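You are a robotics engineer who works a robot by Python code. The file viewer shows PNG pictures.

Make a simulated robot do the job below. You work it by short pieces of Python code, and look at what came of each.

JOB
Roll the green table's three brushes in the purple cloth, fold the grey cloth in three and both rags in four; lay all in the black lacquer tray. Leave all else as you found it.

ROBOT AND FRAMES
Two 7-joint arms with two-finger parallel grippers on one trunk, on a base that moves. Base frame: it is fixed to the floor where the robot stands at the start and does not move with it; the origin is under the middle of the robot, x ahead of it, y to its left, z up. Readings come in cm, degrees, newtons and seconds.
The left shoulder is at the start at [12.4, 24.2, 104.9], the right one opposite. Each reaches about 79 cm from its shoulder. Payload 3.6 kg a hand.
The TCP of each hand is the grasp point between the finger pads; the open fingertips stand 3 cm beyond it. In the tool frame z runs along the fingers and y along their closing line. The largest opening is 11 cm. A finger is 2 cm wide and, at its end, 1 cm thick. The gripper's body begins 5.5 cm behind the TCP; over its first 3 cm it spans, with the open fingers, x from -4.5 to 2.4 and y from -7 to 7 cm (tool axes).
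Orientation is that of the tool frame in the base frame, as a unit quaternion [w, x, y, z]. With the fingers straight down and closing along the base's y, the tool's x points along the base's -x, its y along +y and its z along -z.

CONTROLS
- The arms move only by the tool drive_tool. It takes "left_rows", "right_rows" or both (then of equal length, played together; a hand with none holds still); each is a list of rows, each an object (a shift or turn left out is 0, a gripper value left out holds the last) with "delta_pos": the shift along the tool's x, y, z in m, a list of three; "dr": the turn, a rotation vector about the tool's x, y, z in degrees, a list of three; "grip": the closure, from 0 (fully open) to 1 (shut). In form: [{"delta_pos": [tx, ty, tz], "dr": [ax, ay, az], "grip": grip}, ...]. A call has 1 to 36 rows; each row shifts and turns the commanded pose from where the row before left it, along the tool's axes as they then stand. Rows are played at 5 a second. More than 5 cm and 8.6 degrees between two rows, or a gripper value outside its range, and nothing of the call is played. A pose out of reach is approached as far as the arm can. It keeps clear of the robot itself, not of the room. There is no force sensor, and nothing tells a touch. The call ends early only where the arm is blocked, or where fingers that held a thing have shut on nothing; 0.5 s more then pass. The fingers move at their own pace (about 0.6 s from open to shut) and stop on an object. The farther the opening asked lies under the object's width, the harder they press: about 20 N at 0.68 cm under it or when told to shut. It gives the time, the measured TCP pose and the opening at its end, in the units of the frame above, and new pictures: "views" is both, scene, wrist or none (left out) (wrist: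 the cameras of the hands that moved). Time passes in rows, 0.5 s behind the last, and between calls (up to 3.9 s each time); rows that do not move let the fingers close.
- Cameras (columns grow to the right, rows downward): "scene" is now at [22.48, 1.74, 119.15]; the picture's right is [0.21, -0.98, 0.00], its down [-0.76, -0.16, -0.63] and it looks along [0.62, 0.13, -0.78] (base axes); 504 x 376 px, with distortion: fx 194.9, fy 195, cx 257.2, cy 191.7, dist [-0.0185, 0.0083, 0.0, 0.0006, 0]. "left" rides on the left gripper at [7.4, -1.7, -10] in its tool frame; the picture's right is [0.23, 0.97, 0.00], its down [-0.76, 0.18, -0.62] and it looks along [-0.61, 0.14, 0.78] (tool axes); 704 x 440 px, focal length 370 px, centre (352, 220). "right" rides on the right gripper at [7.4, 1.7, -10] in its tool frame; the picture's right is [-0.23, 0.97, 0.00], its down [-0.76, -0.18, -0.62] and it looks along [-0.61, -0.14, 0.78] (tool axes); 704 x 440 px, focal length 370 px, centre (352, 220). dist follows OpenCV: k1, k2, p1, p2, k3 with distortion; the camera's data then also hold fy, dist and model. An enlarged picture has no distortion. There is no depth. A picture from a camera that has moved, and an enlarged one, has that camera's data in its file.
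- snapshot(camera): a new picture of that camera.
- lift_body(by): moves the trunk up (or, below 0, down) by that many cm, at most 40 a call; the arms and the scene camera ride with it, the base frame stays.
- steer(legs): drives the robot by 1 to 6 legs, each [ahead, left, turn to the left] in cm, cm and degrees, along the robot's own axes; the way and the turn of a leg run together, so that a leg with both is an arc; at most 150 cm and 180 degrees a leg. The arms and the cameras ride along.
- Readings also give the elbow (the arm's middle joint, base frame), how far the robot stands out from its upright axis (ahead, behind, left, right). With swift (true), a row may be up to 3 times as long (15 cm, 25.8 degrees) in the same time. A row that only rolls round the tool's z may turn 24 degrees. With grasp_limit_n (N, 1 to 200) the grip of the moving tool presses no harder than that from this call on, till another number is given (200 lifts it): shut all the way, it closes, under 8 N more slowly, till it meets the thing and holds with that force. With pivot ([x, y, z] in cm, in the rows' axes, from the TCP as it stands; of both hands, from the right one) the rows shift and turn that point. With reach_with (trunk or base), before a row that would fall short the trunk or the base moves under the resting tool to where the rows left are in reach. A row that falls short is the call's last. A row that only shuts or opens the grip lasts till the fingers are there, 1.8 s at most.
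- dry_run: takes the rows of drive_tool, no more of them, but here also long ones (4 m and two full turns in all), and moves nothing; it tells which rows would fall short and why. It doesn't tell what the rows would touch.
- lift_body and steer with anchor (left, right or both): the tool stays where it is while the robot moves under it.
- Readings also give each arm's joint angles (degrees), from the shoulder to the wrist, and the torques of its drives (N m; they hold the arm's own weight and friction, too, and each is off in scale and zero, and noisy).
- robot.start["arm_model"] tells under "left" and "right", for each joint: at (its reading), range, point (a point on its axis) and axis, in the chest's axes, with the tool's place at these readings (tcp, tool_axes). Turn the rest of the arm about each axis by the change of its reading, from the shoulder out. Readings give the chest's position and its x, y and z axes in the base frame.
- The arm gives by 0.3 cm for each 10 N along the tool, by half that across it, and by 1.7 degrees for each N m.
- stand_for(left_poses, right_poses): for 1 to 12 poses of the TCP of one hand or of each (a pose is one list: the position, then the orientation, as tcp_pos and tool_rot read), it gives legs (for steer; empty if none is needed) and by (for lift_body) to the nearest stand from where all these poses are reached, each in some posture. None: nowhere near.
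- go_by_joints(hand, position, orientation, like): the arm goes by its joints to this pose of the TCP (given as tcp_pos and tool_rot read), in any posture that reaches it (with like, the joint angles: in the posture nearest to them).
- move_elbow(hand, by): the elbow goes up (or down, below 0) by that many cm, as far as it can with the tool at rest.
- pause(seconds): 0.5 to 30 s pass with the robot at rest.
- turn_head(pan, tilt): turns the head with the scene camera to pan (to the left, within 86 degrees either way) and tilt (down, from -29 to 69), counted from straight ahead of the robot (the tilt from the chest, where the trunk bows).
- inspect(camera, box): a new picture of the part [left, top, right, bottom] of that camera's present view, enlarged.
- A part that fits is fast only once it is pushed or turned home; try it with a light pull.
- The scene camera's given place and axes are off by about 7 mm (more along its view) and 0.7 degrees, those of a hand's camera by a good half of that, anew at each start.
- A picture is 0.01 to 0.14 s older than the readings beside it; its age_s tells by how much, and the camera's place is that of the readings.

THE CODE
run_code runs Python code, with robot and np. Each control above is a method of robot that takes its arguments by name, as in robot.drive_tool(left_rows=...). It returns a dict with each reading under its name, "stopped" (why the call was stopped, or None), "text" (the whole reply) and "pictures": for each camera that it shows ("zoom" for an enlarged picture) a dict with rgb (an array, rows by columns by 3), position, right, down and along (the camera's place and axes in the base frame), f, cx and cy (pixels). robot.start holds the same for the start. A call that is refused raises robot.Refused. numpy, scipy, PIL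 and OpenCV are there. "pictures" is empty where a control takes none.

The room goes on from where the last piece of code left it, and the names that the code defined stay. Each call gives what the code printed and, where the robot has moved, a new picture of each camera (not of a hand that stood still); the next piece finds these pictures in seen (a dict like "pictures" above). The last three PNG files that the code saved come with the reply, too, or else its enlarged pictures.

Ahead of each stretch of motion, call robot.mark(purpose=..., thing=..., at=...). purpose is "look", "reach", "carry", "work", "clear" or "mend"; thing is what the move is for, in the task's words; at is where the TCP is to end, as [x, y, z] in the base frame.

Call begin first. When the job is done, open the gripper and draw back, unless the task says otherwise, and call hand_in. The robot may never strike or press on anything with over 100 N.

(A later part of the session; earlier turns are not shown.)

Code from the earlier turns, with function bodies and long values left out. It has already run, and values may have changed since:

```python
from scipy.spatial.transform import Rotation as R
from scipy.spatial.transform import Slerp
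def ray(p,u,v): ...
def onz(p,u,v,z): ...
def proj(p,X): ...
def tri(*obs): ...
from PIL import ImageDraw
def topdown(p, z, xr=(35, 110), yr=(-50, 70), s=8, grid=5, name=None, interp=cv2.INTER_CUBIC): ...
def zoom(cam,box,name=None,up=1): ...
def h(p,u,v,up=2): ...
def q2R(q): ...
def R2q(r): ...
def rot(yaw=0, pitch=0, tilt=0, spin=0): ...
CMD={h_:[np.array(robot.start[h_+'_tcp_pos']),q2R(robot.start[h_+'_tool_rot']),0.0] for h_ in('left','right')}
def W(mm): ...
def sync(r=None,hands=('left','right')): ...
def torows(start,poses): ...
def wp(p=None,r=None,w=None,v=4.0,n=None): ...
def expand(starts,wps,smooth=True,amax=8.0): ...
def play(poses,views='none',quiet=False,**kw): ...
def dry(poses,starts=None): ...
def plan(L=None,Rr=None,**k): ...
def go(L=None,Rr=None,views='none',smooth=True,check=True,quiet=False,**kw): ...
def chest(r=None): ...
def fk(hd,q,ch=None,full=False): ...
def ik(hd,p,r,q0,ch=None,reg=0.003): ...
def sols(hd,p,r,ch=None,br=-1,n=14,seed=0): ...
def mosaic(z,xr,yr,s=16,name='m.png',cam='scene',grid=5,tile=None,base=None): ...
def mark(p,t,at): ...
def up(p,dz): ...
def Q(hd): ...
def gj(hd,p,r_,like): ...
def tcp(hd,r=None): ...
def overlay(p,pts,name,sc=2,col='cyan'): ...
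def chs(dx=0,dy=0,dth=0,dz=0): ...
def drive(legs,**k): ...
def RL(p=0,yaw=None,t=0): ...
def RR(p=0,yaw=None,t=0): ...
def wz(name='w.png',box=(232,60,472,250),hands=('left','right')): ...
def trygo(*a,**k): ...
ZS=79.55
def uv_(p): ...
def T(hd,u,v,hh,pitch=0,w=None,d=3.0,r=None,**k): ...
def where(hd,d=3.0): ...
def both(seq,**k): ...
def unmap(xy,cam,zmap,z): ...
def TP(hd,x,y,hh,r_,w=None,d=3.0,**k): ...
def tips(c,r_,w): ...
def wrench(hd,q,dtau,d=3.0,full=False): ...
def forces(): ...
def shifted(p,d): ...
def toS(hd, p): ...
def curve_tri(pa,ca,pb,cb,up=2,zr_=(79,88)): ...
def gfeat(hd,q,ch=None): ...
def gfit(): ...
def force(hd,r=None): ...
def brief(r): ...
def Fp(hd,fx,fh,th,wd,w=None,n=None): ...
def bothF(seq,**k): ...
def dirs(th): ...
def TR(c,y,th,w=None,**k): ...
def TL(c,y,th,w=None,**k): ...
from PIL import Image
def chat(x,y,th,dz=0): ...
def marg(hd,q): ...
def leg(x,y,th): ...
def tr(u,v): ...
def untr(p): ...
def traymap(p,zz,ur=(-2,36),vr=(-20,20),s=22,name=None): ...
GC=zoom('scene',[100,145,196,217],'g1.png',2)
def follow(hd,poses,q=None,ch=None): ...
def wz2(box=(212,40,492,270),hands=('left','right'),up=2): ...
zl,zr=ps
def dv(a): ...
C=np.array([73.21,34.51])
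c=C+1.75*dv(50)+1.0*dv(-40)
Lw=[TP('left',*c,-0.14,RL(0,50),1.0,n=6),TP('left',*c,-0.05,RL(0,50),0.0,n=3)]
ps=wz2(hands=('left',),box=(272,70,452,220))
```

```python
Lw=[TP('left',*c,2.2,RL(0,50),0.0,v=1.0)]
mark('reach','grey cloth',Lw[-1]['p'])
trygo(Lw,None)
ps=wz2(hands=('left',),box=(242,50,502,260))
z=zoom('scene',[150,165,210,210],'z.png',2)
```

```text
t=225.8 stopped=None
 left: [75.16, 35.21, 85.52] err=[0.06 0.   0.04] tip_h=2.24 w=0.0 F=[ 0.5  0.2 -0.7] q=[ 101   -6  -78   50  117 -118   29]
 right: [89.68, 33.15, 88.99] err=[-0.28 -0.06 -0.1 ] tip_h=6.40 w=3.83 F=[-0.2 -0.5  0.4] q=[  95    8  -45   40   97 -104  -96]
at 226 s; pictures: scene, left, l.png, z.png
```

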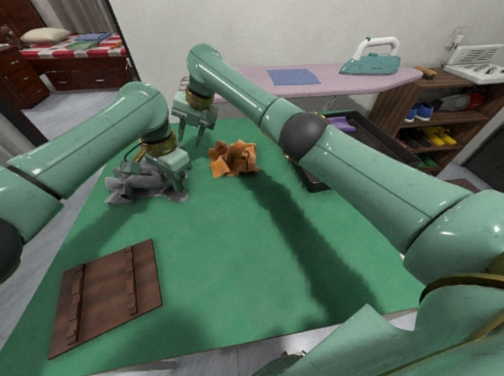

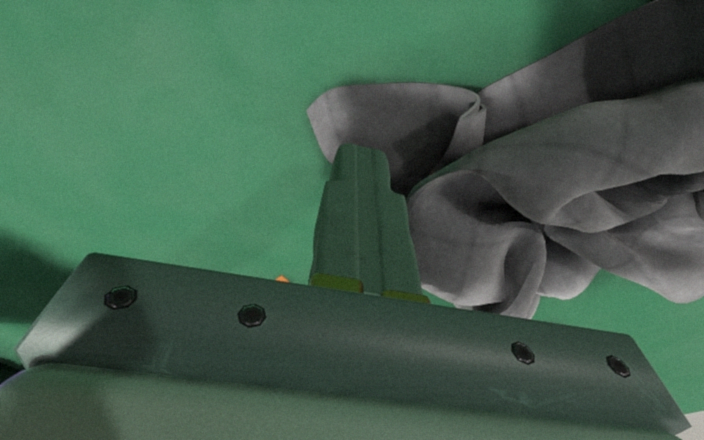

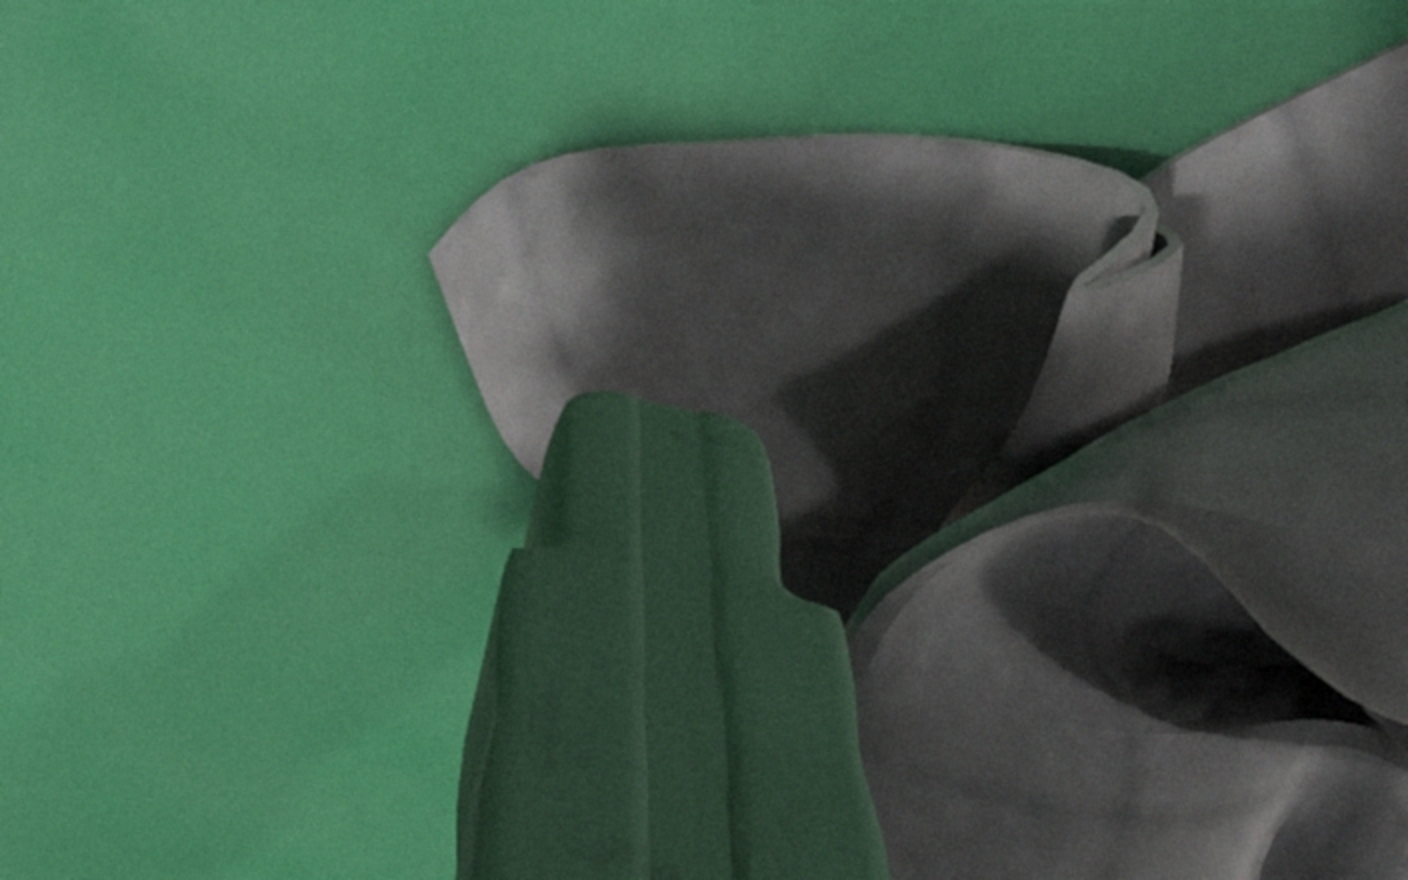

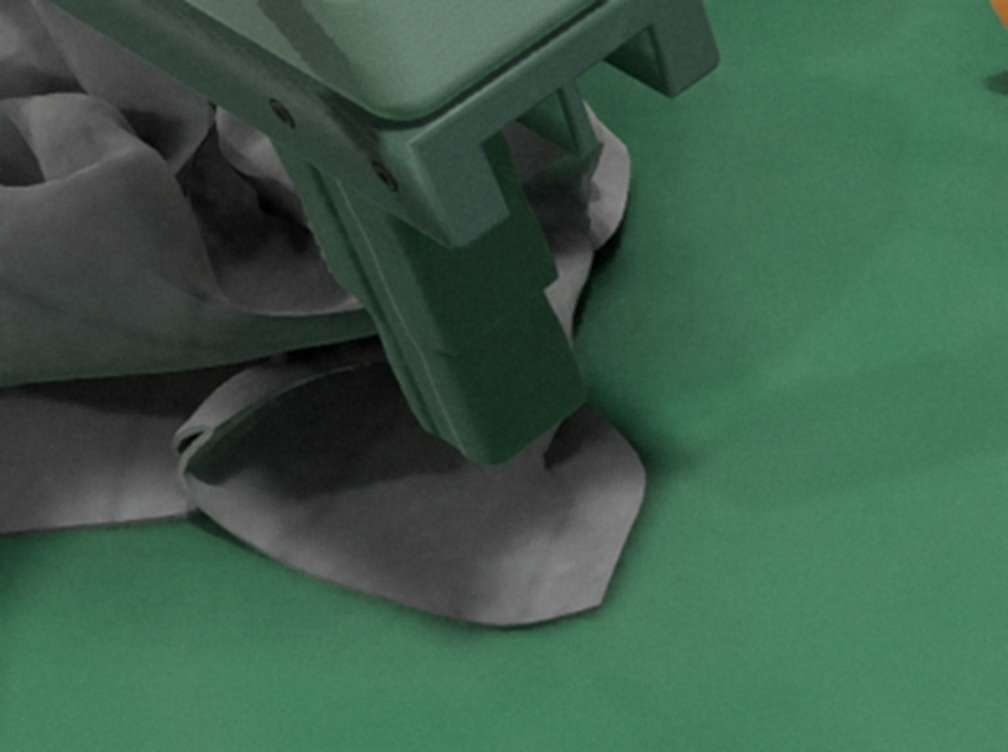

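```python
sync()
HY=25
Lw=[TP('left',72,37,8,RL(5,42,-10),3.0),TP('left',63,45,16,RL(10,30,-45),5.0),TP('left',57,49,22,RL(10,HY,-70),6.0)]
Rw=[TP('right',89.8,36.5,5.5,RR(25,88),3.8),TP('right',89.3,38.8,2.9,RR(25,90),3.8),TP('right',89.3,39.5,1.45,RR(25,90),3.8)]
ps=plan(Lw,Rw);print(dry(ps))
for hd in ps:
    o=follow(hd,ps[hd]);q,e=o[-1];print(hd,q.round(),round(e,2),marg(hd,q).min().round(),[a[0].round() for a in fk(hd,q,None,True)[2]][3:6])
# the lift afterwards
L2=[TP('right',82,40,20,RR(30,70),0),TP('right',72,36,38,RR(40,42),0),TP('right',66,30,48,RR(45,HY,-10),0)]
ps2=expand({'right':list(ps['right'][-1])},{'right':L2})
o2=follow('right',ps2['right'],o[-1][0])
for q,e in o2[::4]+[o2[-1]]: print(q.round(),round(e,2),marg('right',q).min().round())
```

```text
right hand would fall short: row 8, 11 (row 8: the arm is stretched; short by 0.5 cm and 0.0 degrees; the last pose is in reach with the trunk moved by -15.0 cm; with reach_with the robot looks for a place from which the rows are in reach)
left [ 63.  50. -19. 107. 148. -92. -24.] 0.0 16.0 [array([24., 67., 93.]), array([32., 69., 97.]), array([ 47.,  67., 110.])]
right [ 100.   -6.  -47.   11.   92.  -88. -118.] 0.49 9.0 [array([ 65.,  13., 103.]), array([ 73.,  17., 101.]), array([ 88.,  30., 101.])]
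[  97.    0.  -48.   30.   93.  -96. -101.] 0.0 23.0
[ 100.    9.  -51.   62.  101. -109.  -59.] 0.0 32.0
[ 114.   12.  -57.   79.  110. -119.  -20.] 0.0 35.0
[ 138.   13.  -69.   83.  127. -129.   14.] 0.0 32.0
[ 162.    8.  -85.   76.  147. -139.   31.] 0.0 8.0
at 226 s; pictures: scene
```

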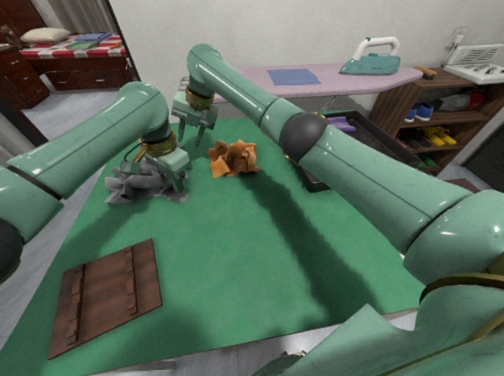

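```python
Rw=[TP('right',89.9,36.3,5.7,RR(25,88,-4),3.8),TP('right',89.5,38.8,3.2,RR(25,90,-9),3.8),TP('right',89.5,39.5,1.6,RR(25,90,-9),3.8)]
mark('mend','grey cloth',Rw[-1]['p'])
go(Lw,Rw)
ps=wz2(hands=('right',),box=(232,40,492,250))
z=zoom('scene',[150,130,222,184],'z.png',2)
```

```text
t=229.0 stopped=None
 left: [55.6, 51.31, 103.29] err=[-0.05 -0.17 -0.  ] tip_h=21.99 w=6.01 F=[-0.4  0.7  0.9] q=[ 64  52 -21 108 149 -90 -25]
 right: [88.62, 38.22, 84.1] err=[ 0.04 -0.   -0.06] tip_h=1.54 w=3.83 F=[-0.6 -0.4  0.2] q=[  91    3  -50   40   83  -89 -100]
at 229 s; pictures: scene, right, left, r.png, z.png
```

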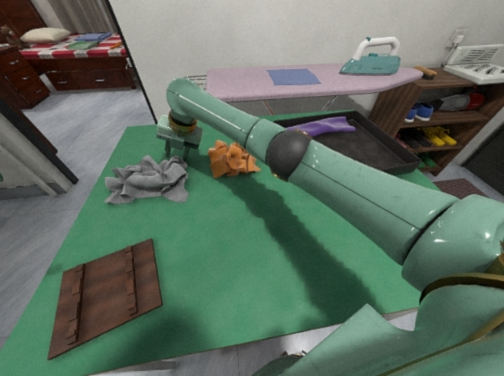

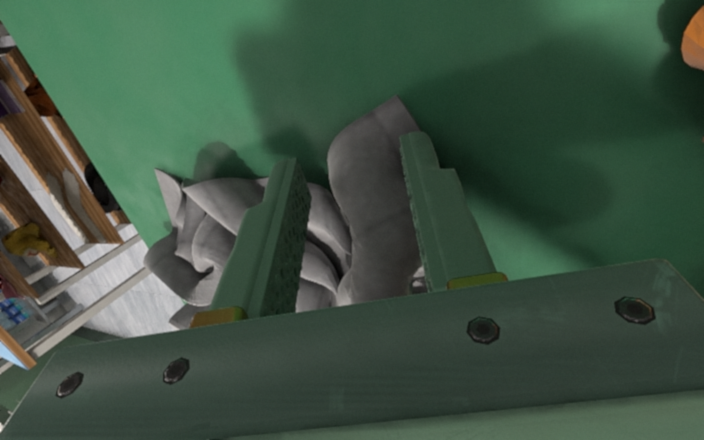

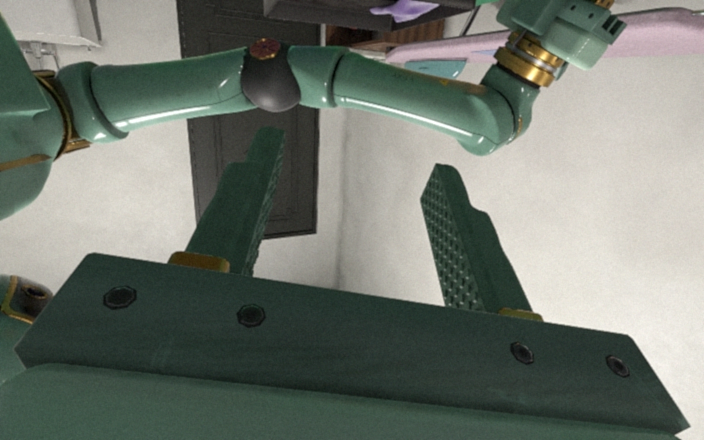

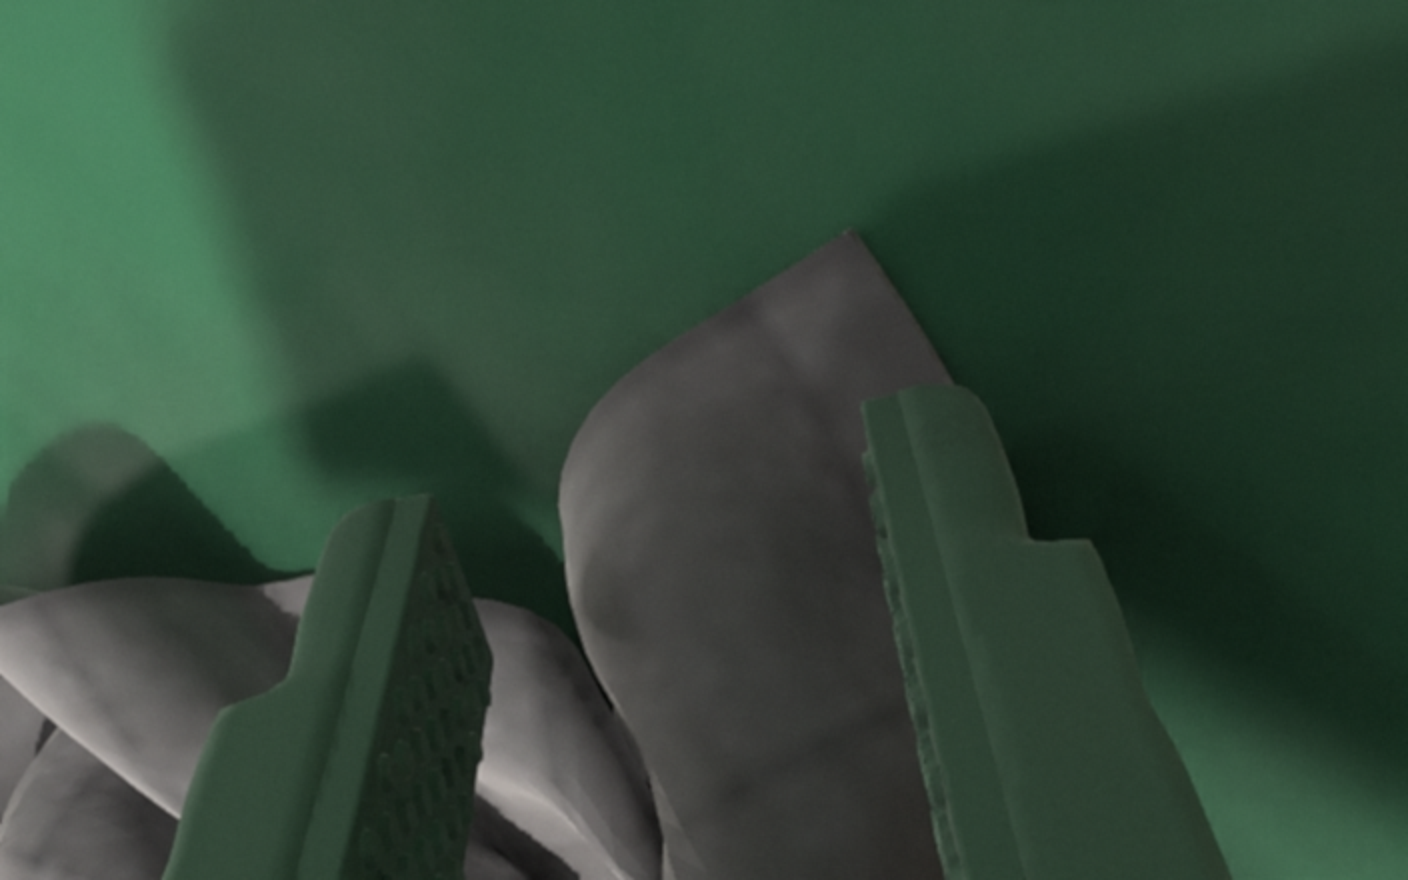

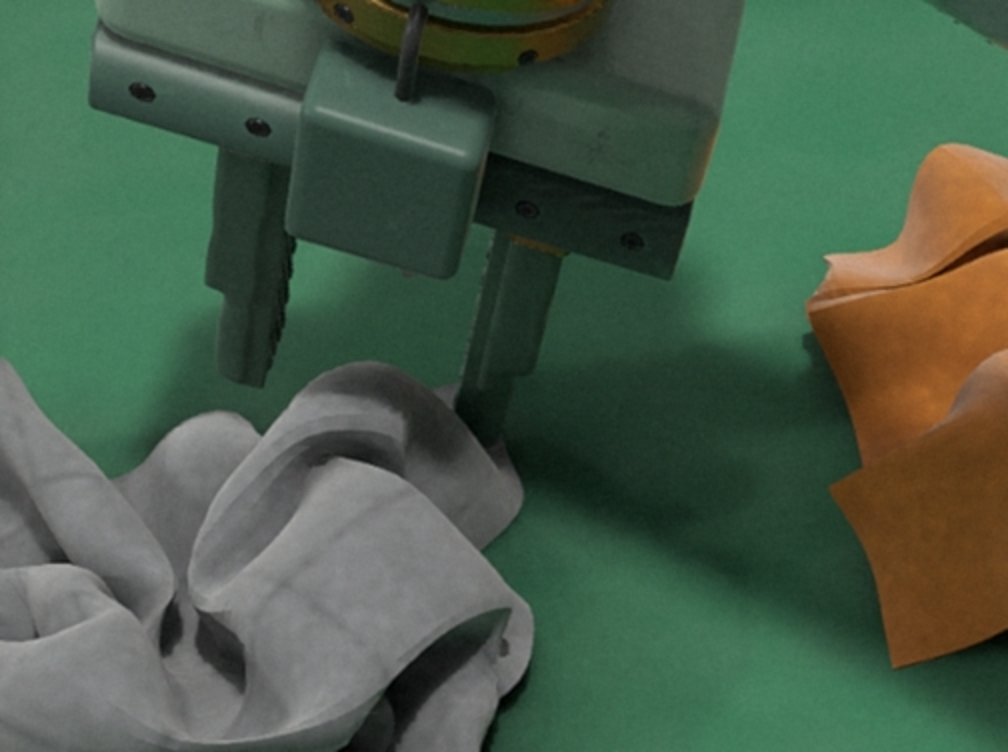

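```python
Rw=[TP('right',89.3,39.8,1.2,RR(20,90,-12),3.5,n=2),TP('right',89.3,39.9,0.8,RR(20,90,-12),1.6,n=3),TP('right',89.3,39.9,0.55,RR(20,90,-12),0.0,n=3)]
mark('mend','grey cloth',Rw[-1]['p'])
trygo(None,Rw)
ps=wz2(hands=('right',),box=(262,60,462,230))
```

```text
t=231.8 stopped=None
 left: [55.57, 51.33, 103.27] err=[-0.08 -0.15 -0.02] tip_h=21.97 w=6.01 F=[ 0.2 -0.3  0.4] q=[ 64  52 -21 108 149 -90 -25]
 right: [88.24, 39.04, 83.37] err=[0.01 0.17 0.19] tip_h=0.74 w=0.29 F=[-0.5  2.2  3. ] q=[ 92   0 -53  36  79 -89 -98]
at 232 s; pictures: scene, right, r.png
```

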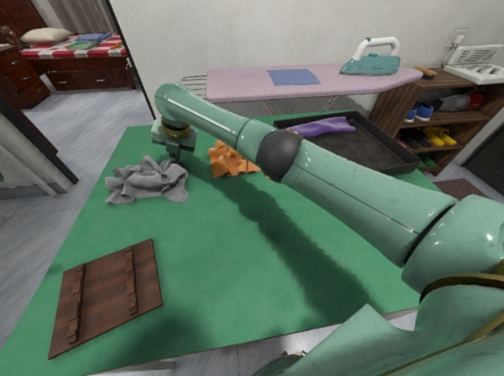

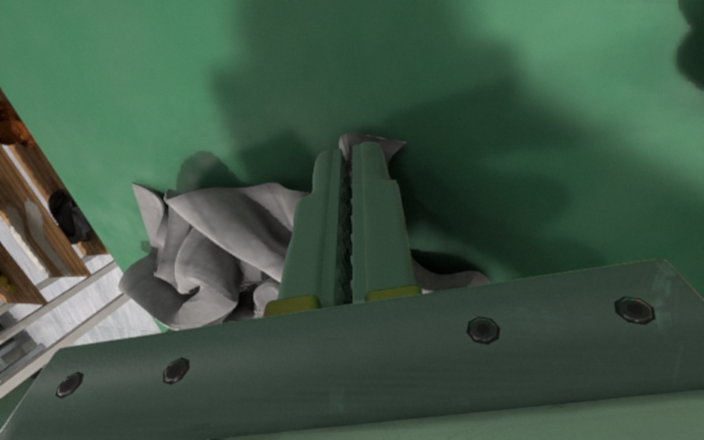

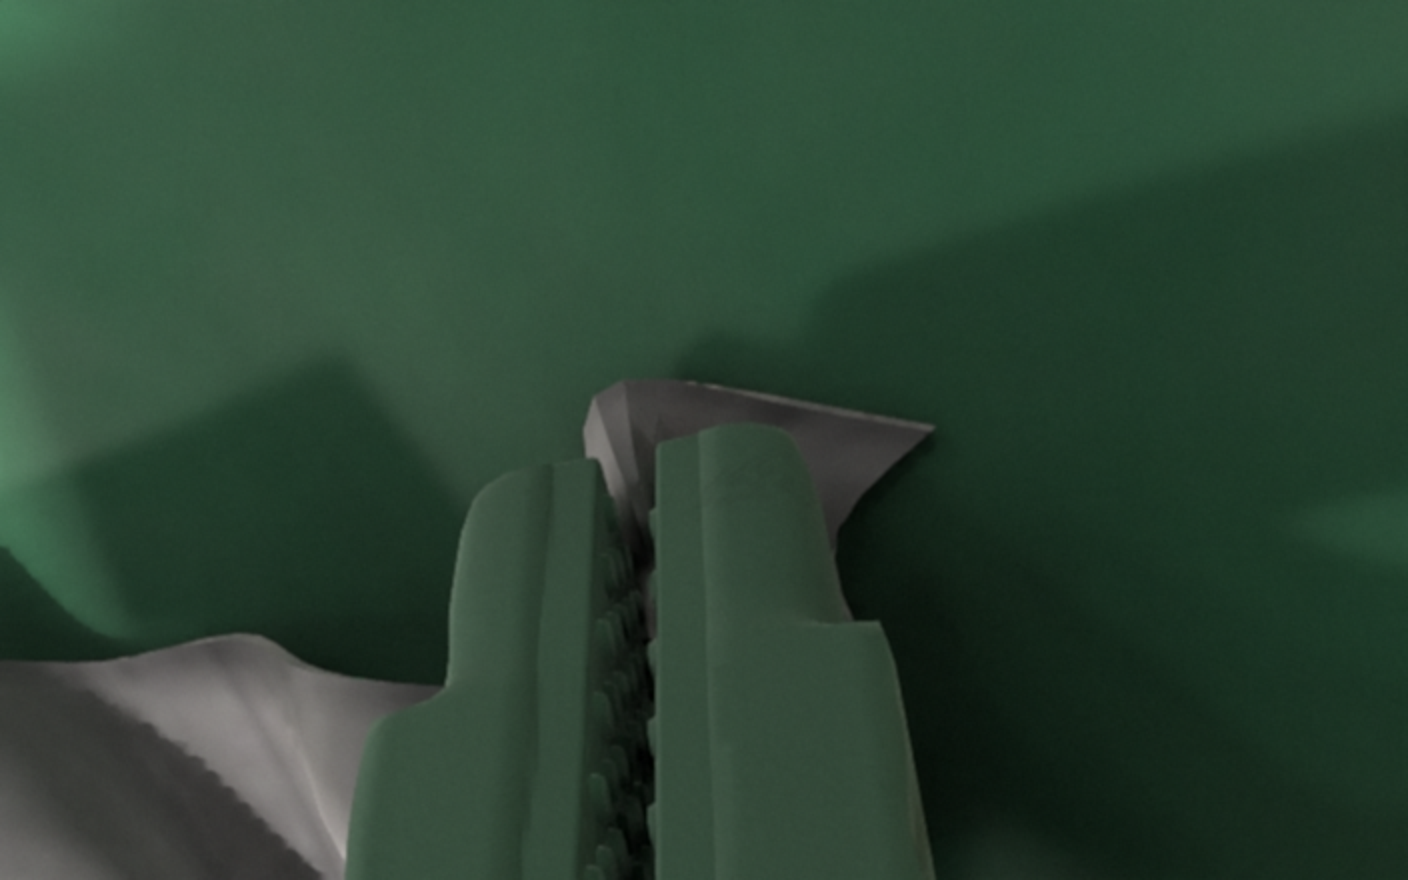

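```python
Rw=[TP('right',88.3,40,5,RR(25,88,-10),0,v=1.5),TP('right',82,41,20,RR(36,70,-4),0,v=3)]
mark('work','grey cloth',Rw[-1]['p'])
go(None,Rw)
z=zoom('scene',[70,40,280,230],'z.png',2)
```

```text
t=234.1 stopped=None
 left: [55.62, 51.3, 103.26] err=[-0.03 -0.18 -0.03] tip_h=21.96 w=6.01 F=[ 0.7 -0.6  0. ] q=[ 64  52 -21 108 149 -90 -25]
 right: [80.8, 39.38, 102.31] err=[ 0.05 -0.02  0.02] tip_h=20.02 w=0.25 F=[ 0.  -0.5 -0.9] q=[  99   10  -50   73   94 -108  -48]
at 235 s; pictures: scene, right, z.png
```

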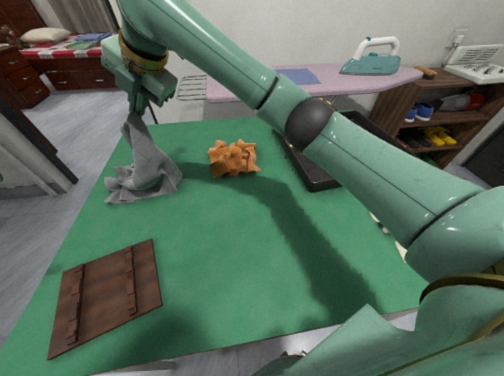

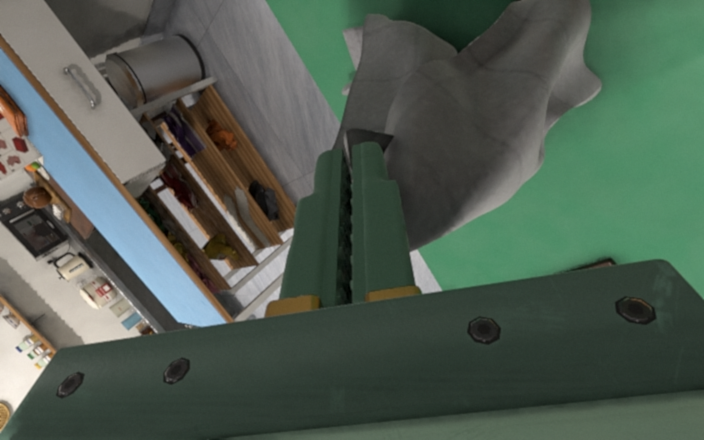

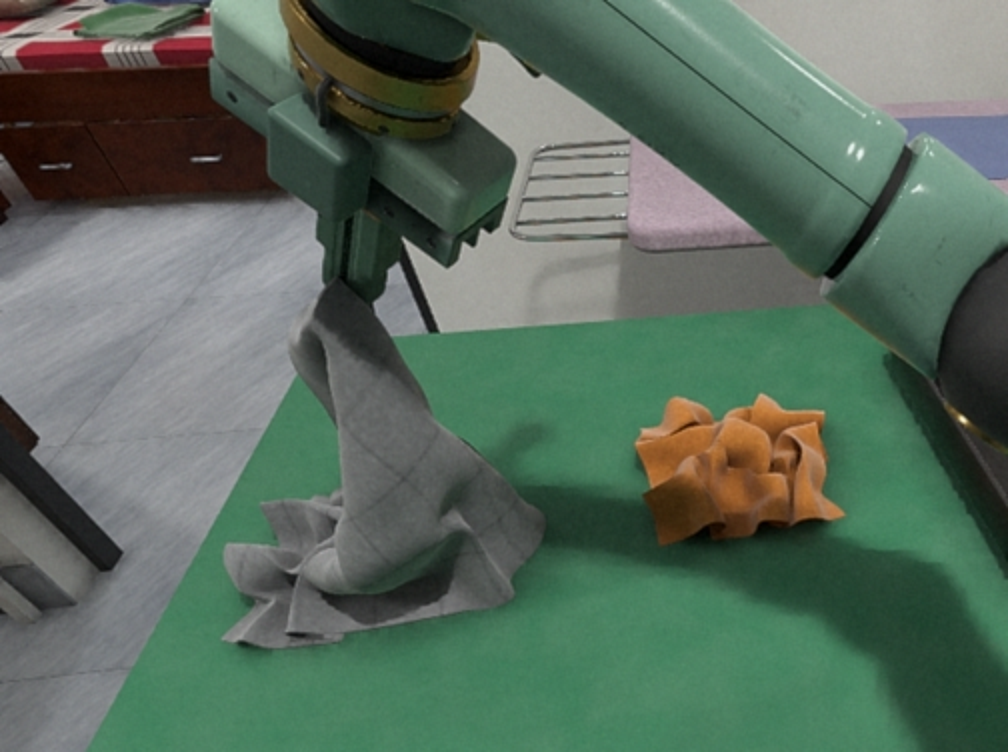

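```python
Rw=[TP('right',76,39,37,RR(48,45,-5),0,v=3.5),TP('right',71,31,48,RR(60,15,-10),0,v=3)]
ps=plan(None,Rw);o=follow('right',ps['right']);print(o[-1][0].round(),marg('right',o[-1][0]).round())
mark('work','grey cloth',Rw[-1]['p'])
go(None,Rw)
z=zoom('scene',[0,0,300,224],'z.png',2)
l=toS('left',robot.snapshot(camera='left')['pictures']['left']);Image.fromarray(l['rgb']).resize((1408,880),Image.BICUBIC).save('l.png')
```

```text
[ 155.    7.  -84.   80.  129. -143.   43.] [ 15.  30.  63.  64.  35.  21. 129.]
t=239.4 stopped=None
 left: [55.59, 51.31, 103.28] err=[-0.06 -0.17 -0.01] tip_h=21.98 w=6.01 F=[ 0.5 -0.5  0.2] q=[ 64  52 -21 108 149 -90 -25]
 right: [67.99, 30.84, 129.36] err=[0.05 0.02 0.01] tip_h=48.01 w=0.25 F=[ 0.5 -1.2 -1.1] q=[ 155    7  -83   80  130 -144   43]
at 242 s; pictures: scene, right, z.png, l.png
```

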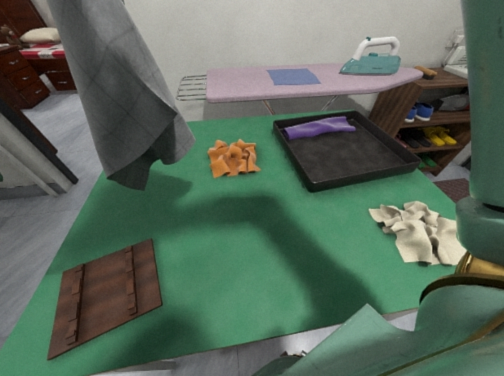

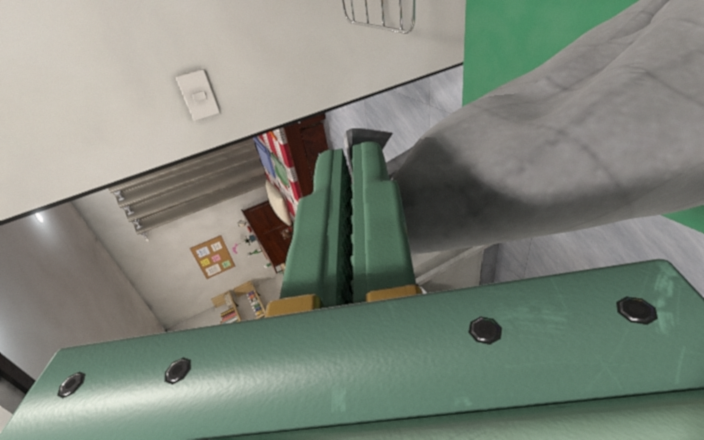

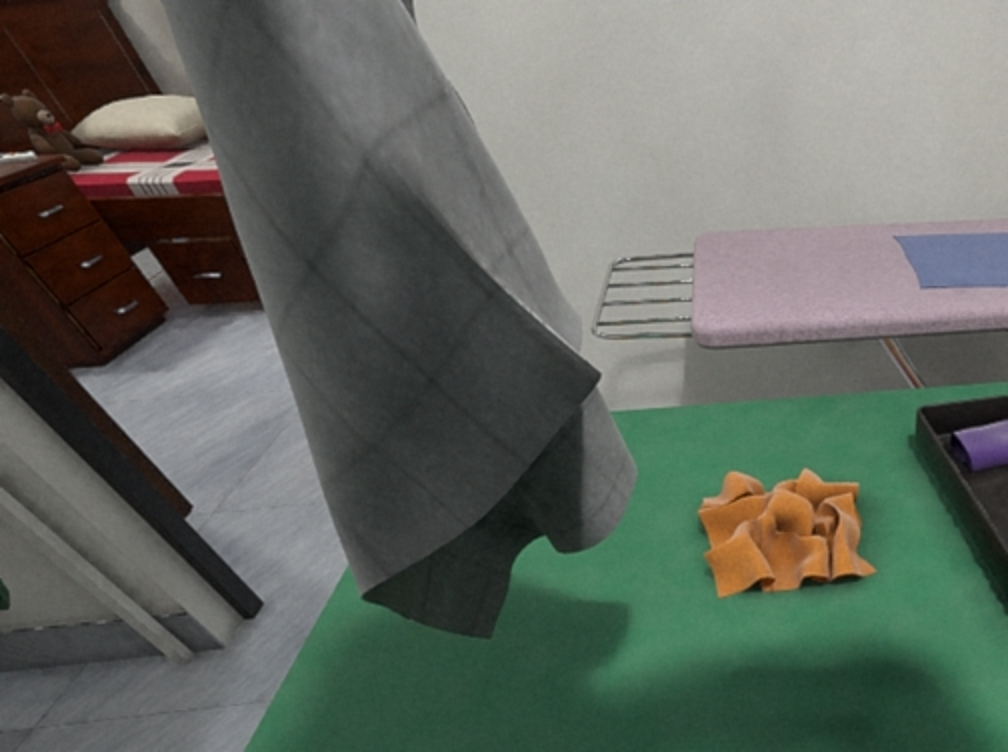

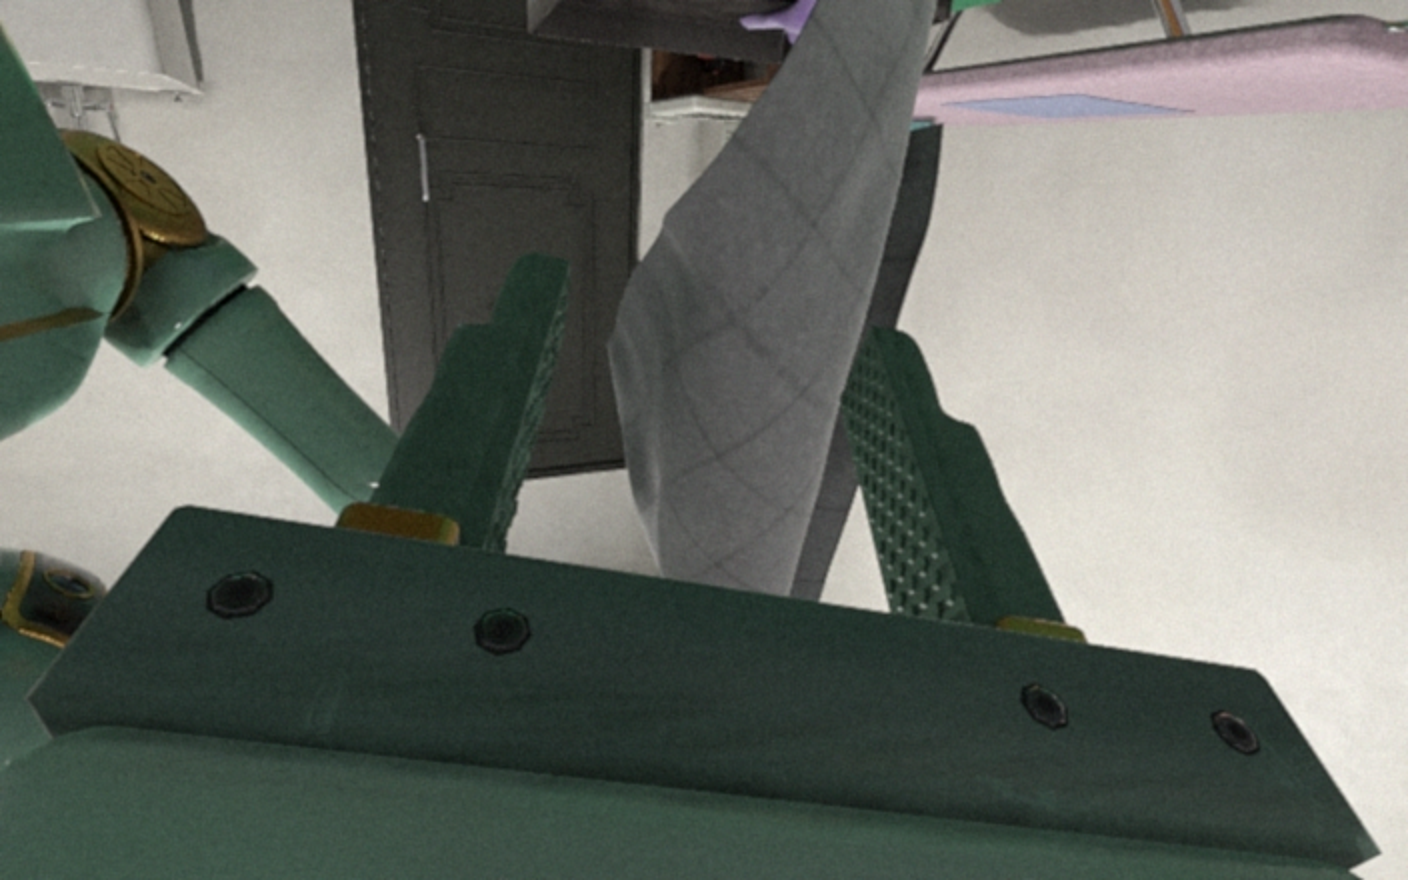

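```python
za=zoom('scene',[90,10,250,130],'z.png',2)
zl=toS('left',zoom('left',[240,40,480,260],'l.png',2))
print(za['position'],zl['position'])
```

```text
[ 38.97  17.59 119.55] [49.54 61.63 99.36]
at 243 s; pictures: z.png, l.png
```

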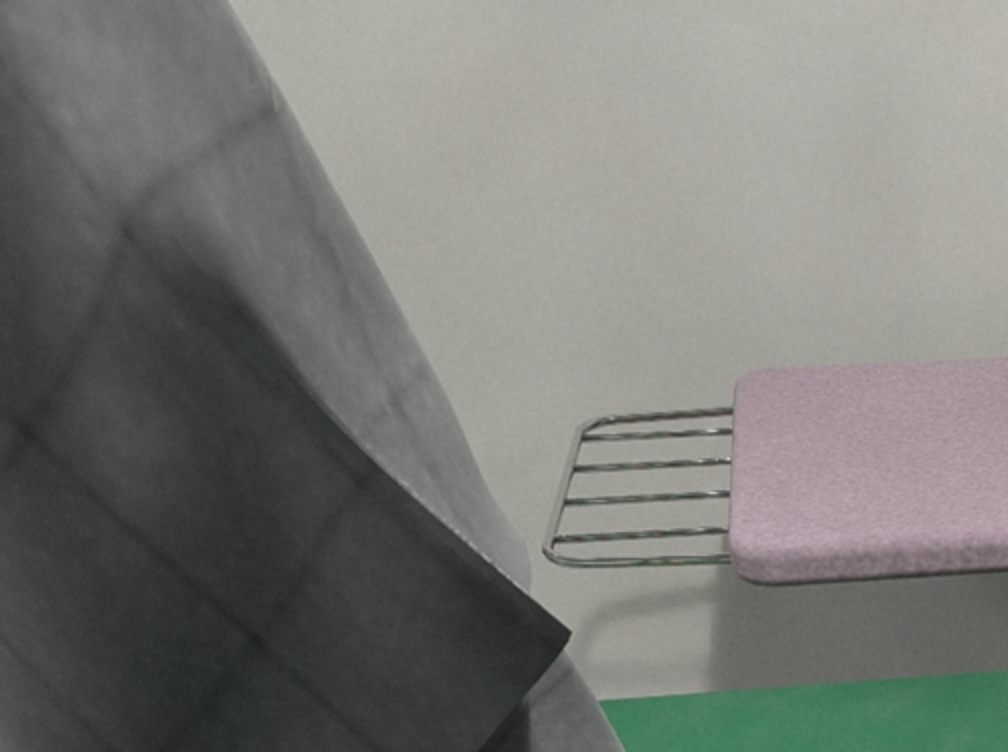

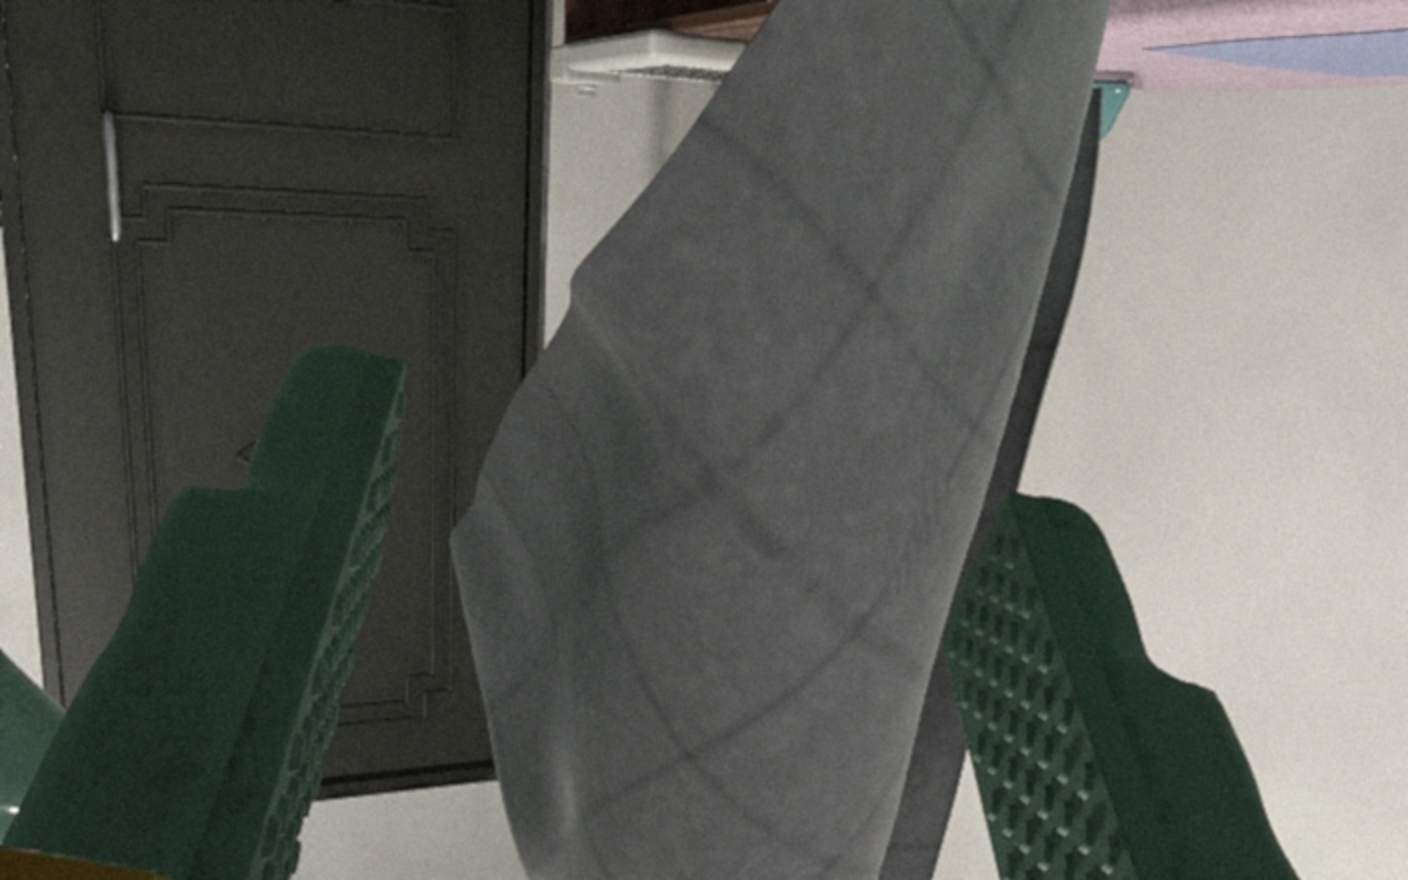

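```python
def epi(pa,pts,pb,name,ds=(15,60),up=2):
    I=Image.fromarray(pb['rgb']).resize((pb['rgb'].shape[1]*up,pb['rgb'].shape[0]*up),Image.BICUBIC);d=ImageDraw.Draw(I)
    cols=['red','yellow','cyan','magenta','lime','orange','white']
    for i,a in enumerate(pts):
        o,dd=ray(*h(pa,*a,up));t=np.arange(ds[0],ds[1]+1,1.0);U=(proj(pb,o+t[:,None]*dd)+.5)*up-.5
        d.line([tuple(u) for u in U],fill=cols[i%7])
        for tt,u in zip(t,U):
            if tt%2==0: d.ellipse([u[0]-2,u[1]-2,u[0]+2,u[1]+2],fill=cols[i%7]);d.text((u[0],u[1]+3),str(int(tt)),fill=cols[i%7])
    I.save(name)
epi(za,[(572,633),(125,228),(22,428),(258,640),(362,482),(530,575)],zl,'l.png')
zb=zoom('scene',[140,70,204,150],'z.png',2)
for b in [(452,540),(573,280)]: print(tri(h(za,572,633),h(zl,*b)))
```

```text
(array([ 63.8 ,  25.18, 107.87]), [0.25, 0.25])
(array([ 67.83,  26.2 , 103.39]), [2.7, 2.7])
at 243 s; pictures: l.png, z.png
```

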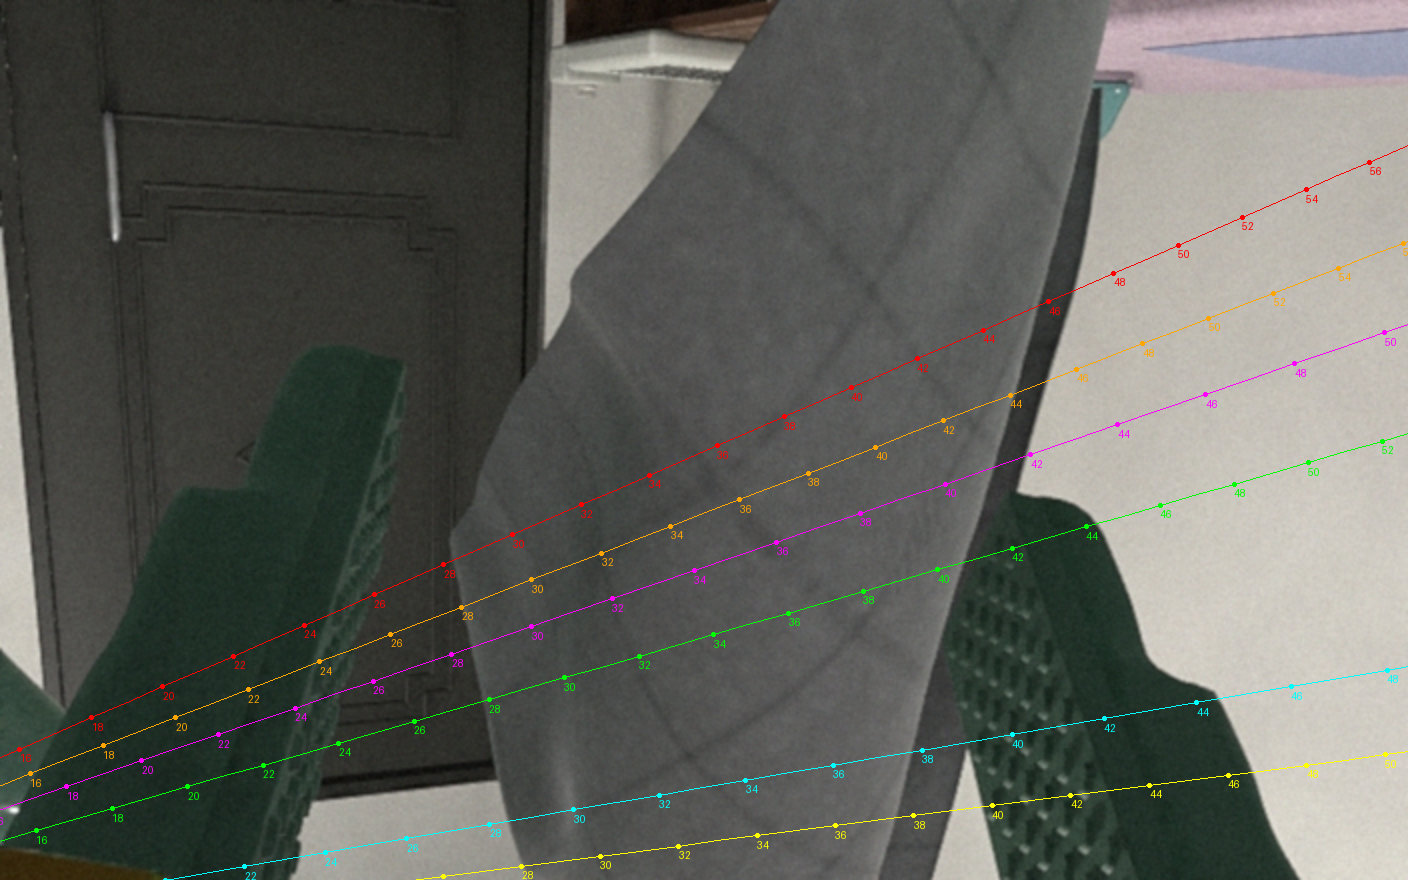

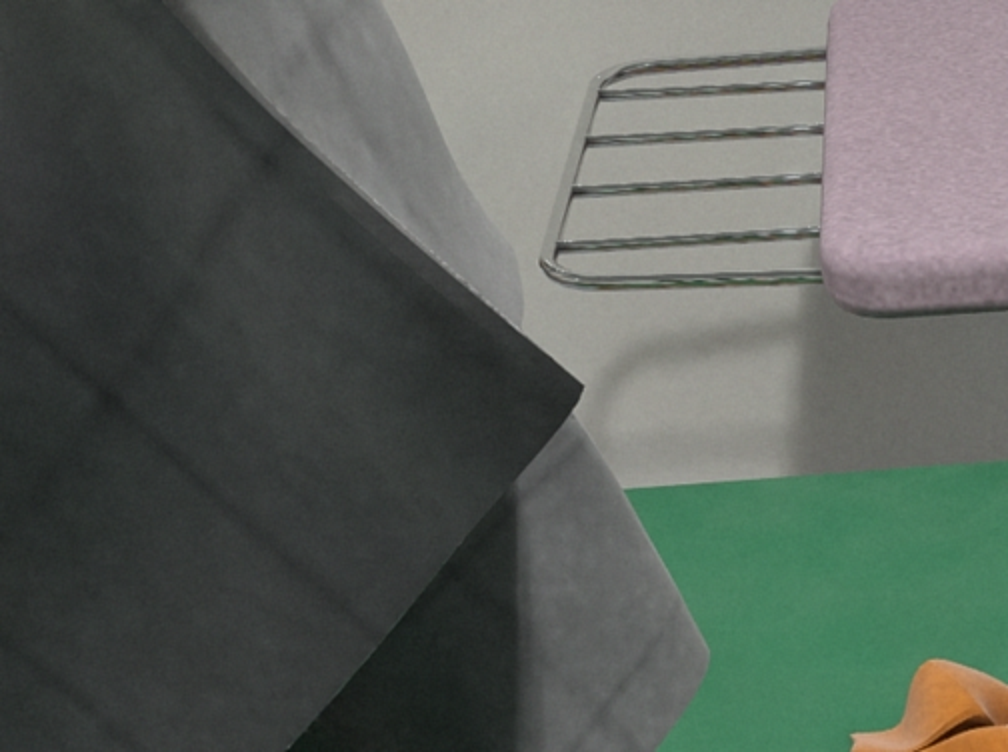

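```python
for pit,ya,sp,hh in [(30,15,-60,43),(30,15,-90,43),(20,15,-90,43),(10,15,-90,42),(20,15,-120,42),(0,15,-90,42)]:
    t=TP('right',68,28,hh,rot(ya,pit,0,90+sp),0);ps=plan(None,[t]);o=follow('right',ps['right']);print(pit,sp,o[-1][0].round(),round(o[-1][1],2),marg('right',o[-1][0]).min().round(),dry(ps)[:100])
wr=toS('right',robot.snapshot(camera='right')['pictures']['right'])
o,d=ray(*h(za,530,575))
for t in (28,30,32,34,36): X=o+t*d;print(t,X,np.linalg.norm(X-[71,31,127.55]).round(1),proj(wr,X))
```

```text
30 -60 [ 163.   14.  -97.   77.  157. -125.   85.] 0.0 7.0 every row is in reach
30 -90 [ 169.   13. -105.   77.  159. -117.  108.] 0.0 1.0 every row is in reach
20 -90 [ 156.   13.  -89.   70.  163. -137.  121.] 1.25 1.0 right hand would fall short: row 9, 10, 11, 12 (row 9: joint 5 at its end (1 is at the shoulder); sh
10 -90 [ 151.   14.  -84.   69.  163. -138.  122.] 3.61 1.0 right hand would fall short: row 7, 8, 9, 10, 11, 12, 13 (row 7: joint 5 at its end (1 is at the sho
20 -120 [ 156.   14.  -89.   71.  163. -136.  151.] 0.93 1.0 right hand would fall short: row 10, 11, 12, 13, 14, 15 (row 10: joint 5 at its end (1 is at the sho
0 -90 [ 146.   14.  -79.   67.  163. -139.  124.] 6.23 1.0 right hand would fall short: row 6, 7, 8, 9, 10, 11, 12, 13 (row 6: joint 5 at its end (1 is at the 
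28 [ 63.75  25.69 109.34] 20.3 [[933.06 -67.62]]
30 [ 65.52  26.27 108.61] 20.3 [[852.29 -51.67]]
32 [ 67.29  26.85 107.88] 20.4 [[790.12 -39.4 ]]
34 [ 69.06  27.42 107.15] 20.8 [[740.8  -29.67]]
36 [ 70.83  28.   106.43] 21.3 [[700.72 -21.76]]
at 243 s; pictures: scene
```

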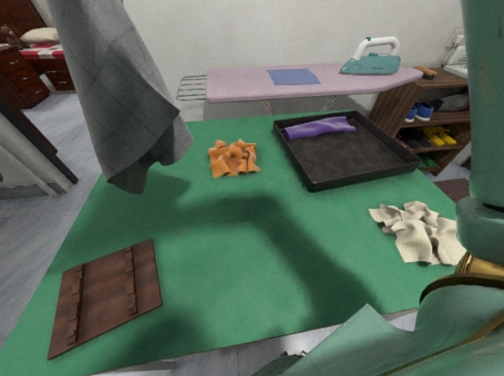

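```python
print(tri(h(za,362,482),h(zl,500,695)))
Pw=np.array([63.8,25.2,107.9]);G=np.array([71,31,127.55])
for ya,gx,gy,hh,pit in [(-15,74,26,45,60),(-25,74,24,45,60),(-35,74,20,45,60),(-25,74,24,45,50)]:
    t=TP('right',gx,gy,hh,RR(pit,ya,-10),0);ps=plan(None,[t]);o=follow('right',ps['right'])
    Pn=np.array([gx,gy,ZS+hh])+R.from_euler('z',ya-15,degrees=True).apply(Pw-G)
    print(ya,o[-1][0].round(),round(o[-1][1],2),marg('right',o[-1][0]).min().round(),Pn.round(1),'bis',48+ya-15)
    for ad in (-30,-15):
        tl=TP('left',Pn[0]+1.5,Pn[1],Pn[2]-ZS+1.5,RL(0,ad+90,-70),5);ps=plan([tl],[t]);o=follow('left',ps['left'])
        print('   L',ad,o[-1][0].round(),round(o[-1][1],2),marg('left',o[-1][0]).min().round(),dry(ps)[:150])
```

```text
(array([ 63.81,  28.18, 111.08]), [0.02, 0.02])
-15 [ 164.   -2. -112.   69.  151. -148.   62.] 0.0 6.0 [ 64.9  24.6 104.9] bis 18
   L -30 [ 88.  14. -50. 127.  72. -92.  67.] 0.0 17.0 every row is in reach
   L -15 [  91.    7.  -55.  129.   68. -115.   91.] 0.0 15.0 every row is in reach
-25 [ 168.   -6. -123.   64.  161. -150.   66.] 0.0 2.0 [ 64.8  24.2 104.9] bis 8
   L -30 [ 88.  13. -51. 127.  72. -92.  68.] 0.0 17.0 every row is in reach
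   L -15 [  91.    6.  -56.  129.   68. -115.   92.] 0.0 15.0 every row is in reach
-35 [ 169.   -3. -127.   68.  163. -151.   71.] 1.85 1.0 [ 64.9  21.8 104.9] bis -2
   L -30 [ 89.   9. -53. 126.  69. -94.  71.] 0.0 18.0 right hand would fall short: row 7, 8 (row 7: joint 1, 5 at its end (1 is at the shoulder); short by 0.4 cm and 2.0 degrees; another posture of the ar
   L -15 [  91.    2.  -58.  127.   66. -117.   94.] 0.0 17.0 right hand would fall short: row 7, 8 (row 7: joint 1, 5 at its end (1 is at the shoulder); short by 0.4 cm and 2.0 degrees; another posture of the ar
-25 [ 168.   -5. -124.   60.  163. -143.   55.] 1.14 1.0 [ 64.8  24.2 104.9] bis 8
   L -30 [ 88.  13. -51. 127.  72. -92.  68.] 0.0 17.0 right hand would fall short: row 7 (row 7: joint 1, 5 at its end (1 is at the shoulder); short by 0.6 cm and 4.0 degrees; another posture of the arm r
   L -15 [  91.    6.  -56.  129.   68. -115.   92.] 0.0 15.0 right hand would fall short: row 8 (row 8: joint 1, 5 at its end (1 is at the shoulder); short by 0.8 cm and 5.0 degrees; another posture of the arm r
at 243 s; pictures: scene
```

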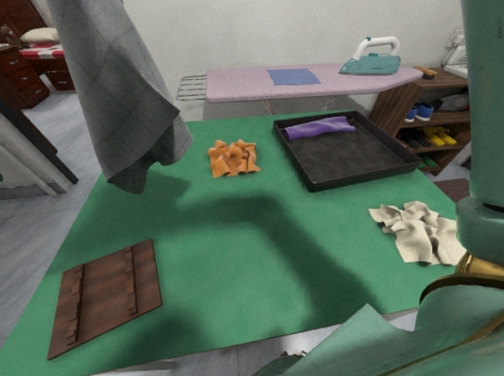

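```python
def frame(zax,xax):
    z_=np.array(zax,float);z_/=np.linalg.norm(z_);x_=np.array(xax,float);x_-=z_*(x_@z_);x_/=np.linalg.norm(x_)
    return R.from_matrix(np.c_[x_,np.cross(z_,x_),z_])
def TX(hd,X,r_,w=None,**k): return TP(hd,X[0],X[1],X[2]-ZS,r_,w,**k)
def Rz(a): return R.from_euler('z',a,degrees=True)
curve_tri(za,[(545,675),(520,705),(485,748)],zl,[(452,540),(478,480),(520,385),(573,300),(573,275),(700,120)],zr_=(95,112))
ya=-21;Gn=np.array([74,25,ZS+45.5])
Pn=Gn+Rz(ya-15).apply(Pw-G);b_=Rz(ya-15-14).apply([0.66,0.52,-0.50]);f_=Rz(ya-15-14).apply([0,0.62,0.78])
rl_=frame(b_,-f_);print(Pn,rl_.as_matrix())
pre=Pn+1.8*f_-8*rl_.apply([0,0,1])
Lw=[TX('left',[55,40,106],Slerp([0,1],R.concatenate([CMD['left'][1],rl_]))(0.5),6.0),TX('left',pre,rl_,6.0,v=2.5)]
Rw=[TP('right',72.5,28,46.7,RR(61,-3,-10),0),TX('right',Gn,RR(62,ya,-10),0)]
ps=plan(Lw,Rw);print(dry(ps))
for hd in ps:
    o=follow(hd,ps[hd]);q,e=o[-1];print(hd,q.round(),round(e,2),marg(hd,q).min().round(),[a[0].round() for a in fk(hd,q,None,True)[2]][3:6])
```

```text
(545, 675) [63.4  25.9  27.92] 0.5
(520, 705) [63.34 26.58 27.32] 0.3
(485, 748) [63.35 27.62 26.38] 2.1
[ 64.77  24.54 105.4 ] [[-0.54 -0.07  0.84]
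 [-0.39  0.9  -0.18]
 [-0.75 -0.42 -0.51]]
left hand would fall short: row 7, 8 (row 7: joint 4 at its end (1 is at the shoulder); short by 1.1 cm and 3.0 degrees; another posture of the arm reaches the last pose; with reach_with the robot looks for a place from which the rows are in reach)
left [ 126.   20.  -64.  132.  102. -108.  142.] 0.0 12.0 [array([ 40.,  59., 116.]), array([ 42.,  50., 119.]), array([ 40.,  31., 123.])]
right [ 166.   -5. -118.   66.  156. -150.   64.] 0.0 4.0 [array([ 52.,   7., 131.]), array([ 54.,  16., 134.]), array([ 57.,  35., 136.])]
at 243 s; pictures: scene
```

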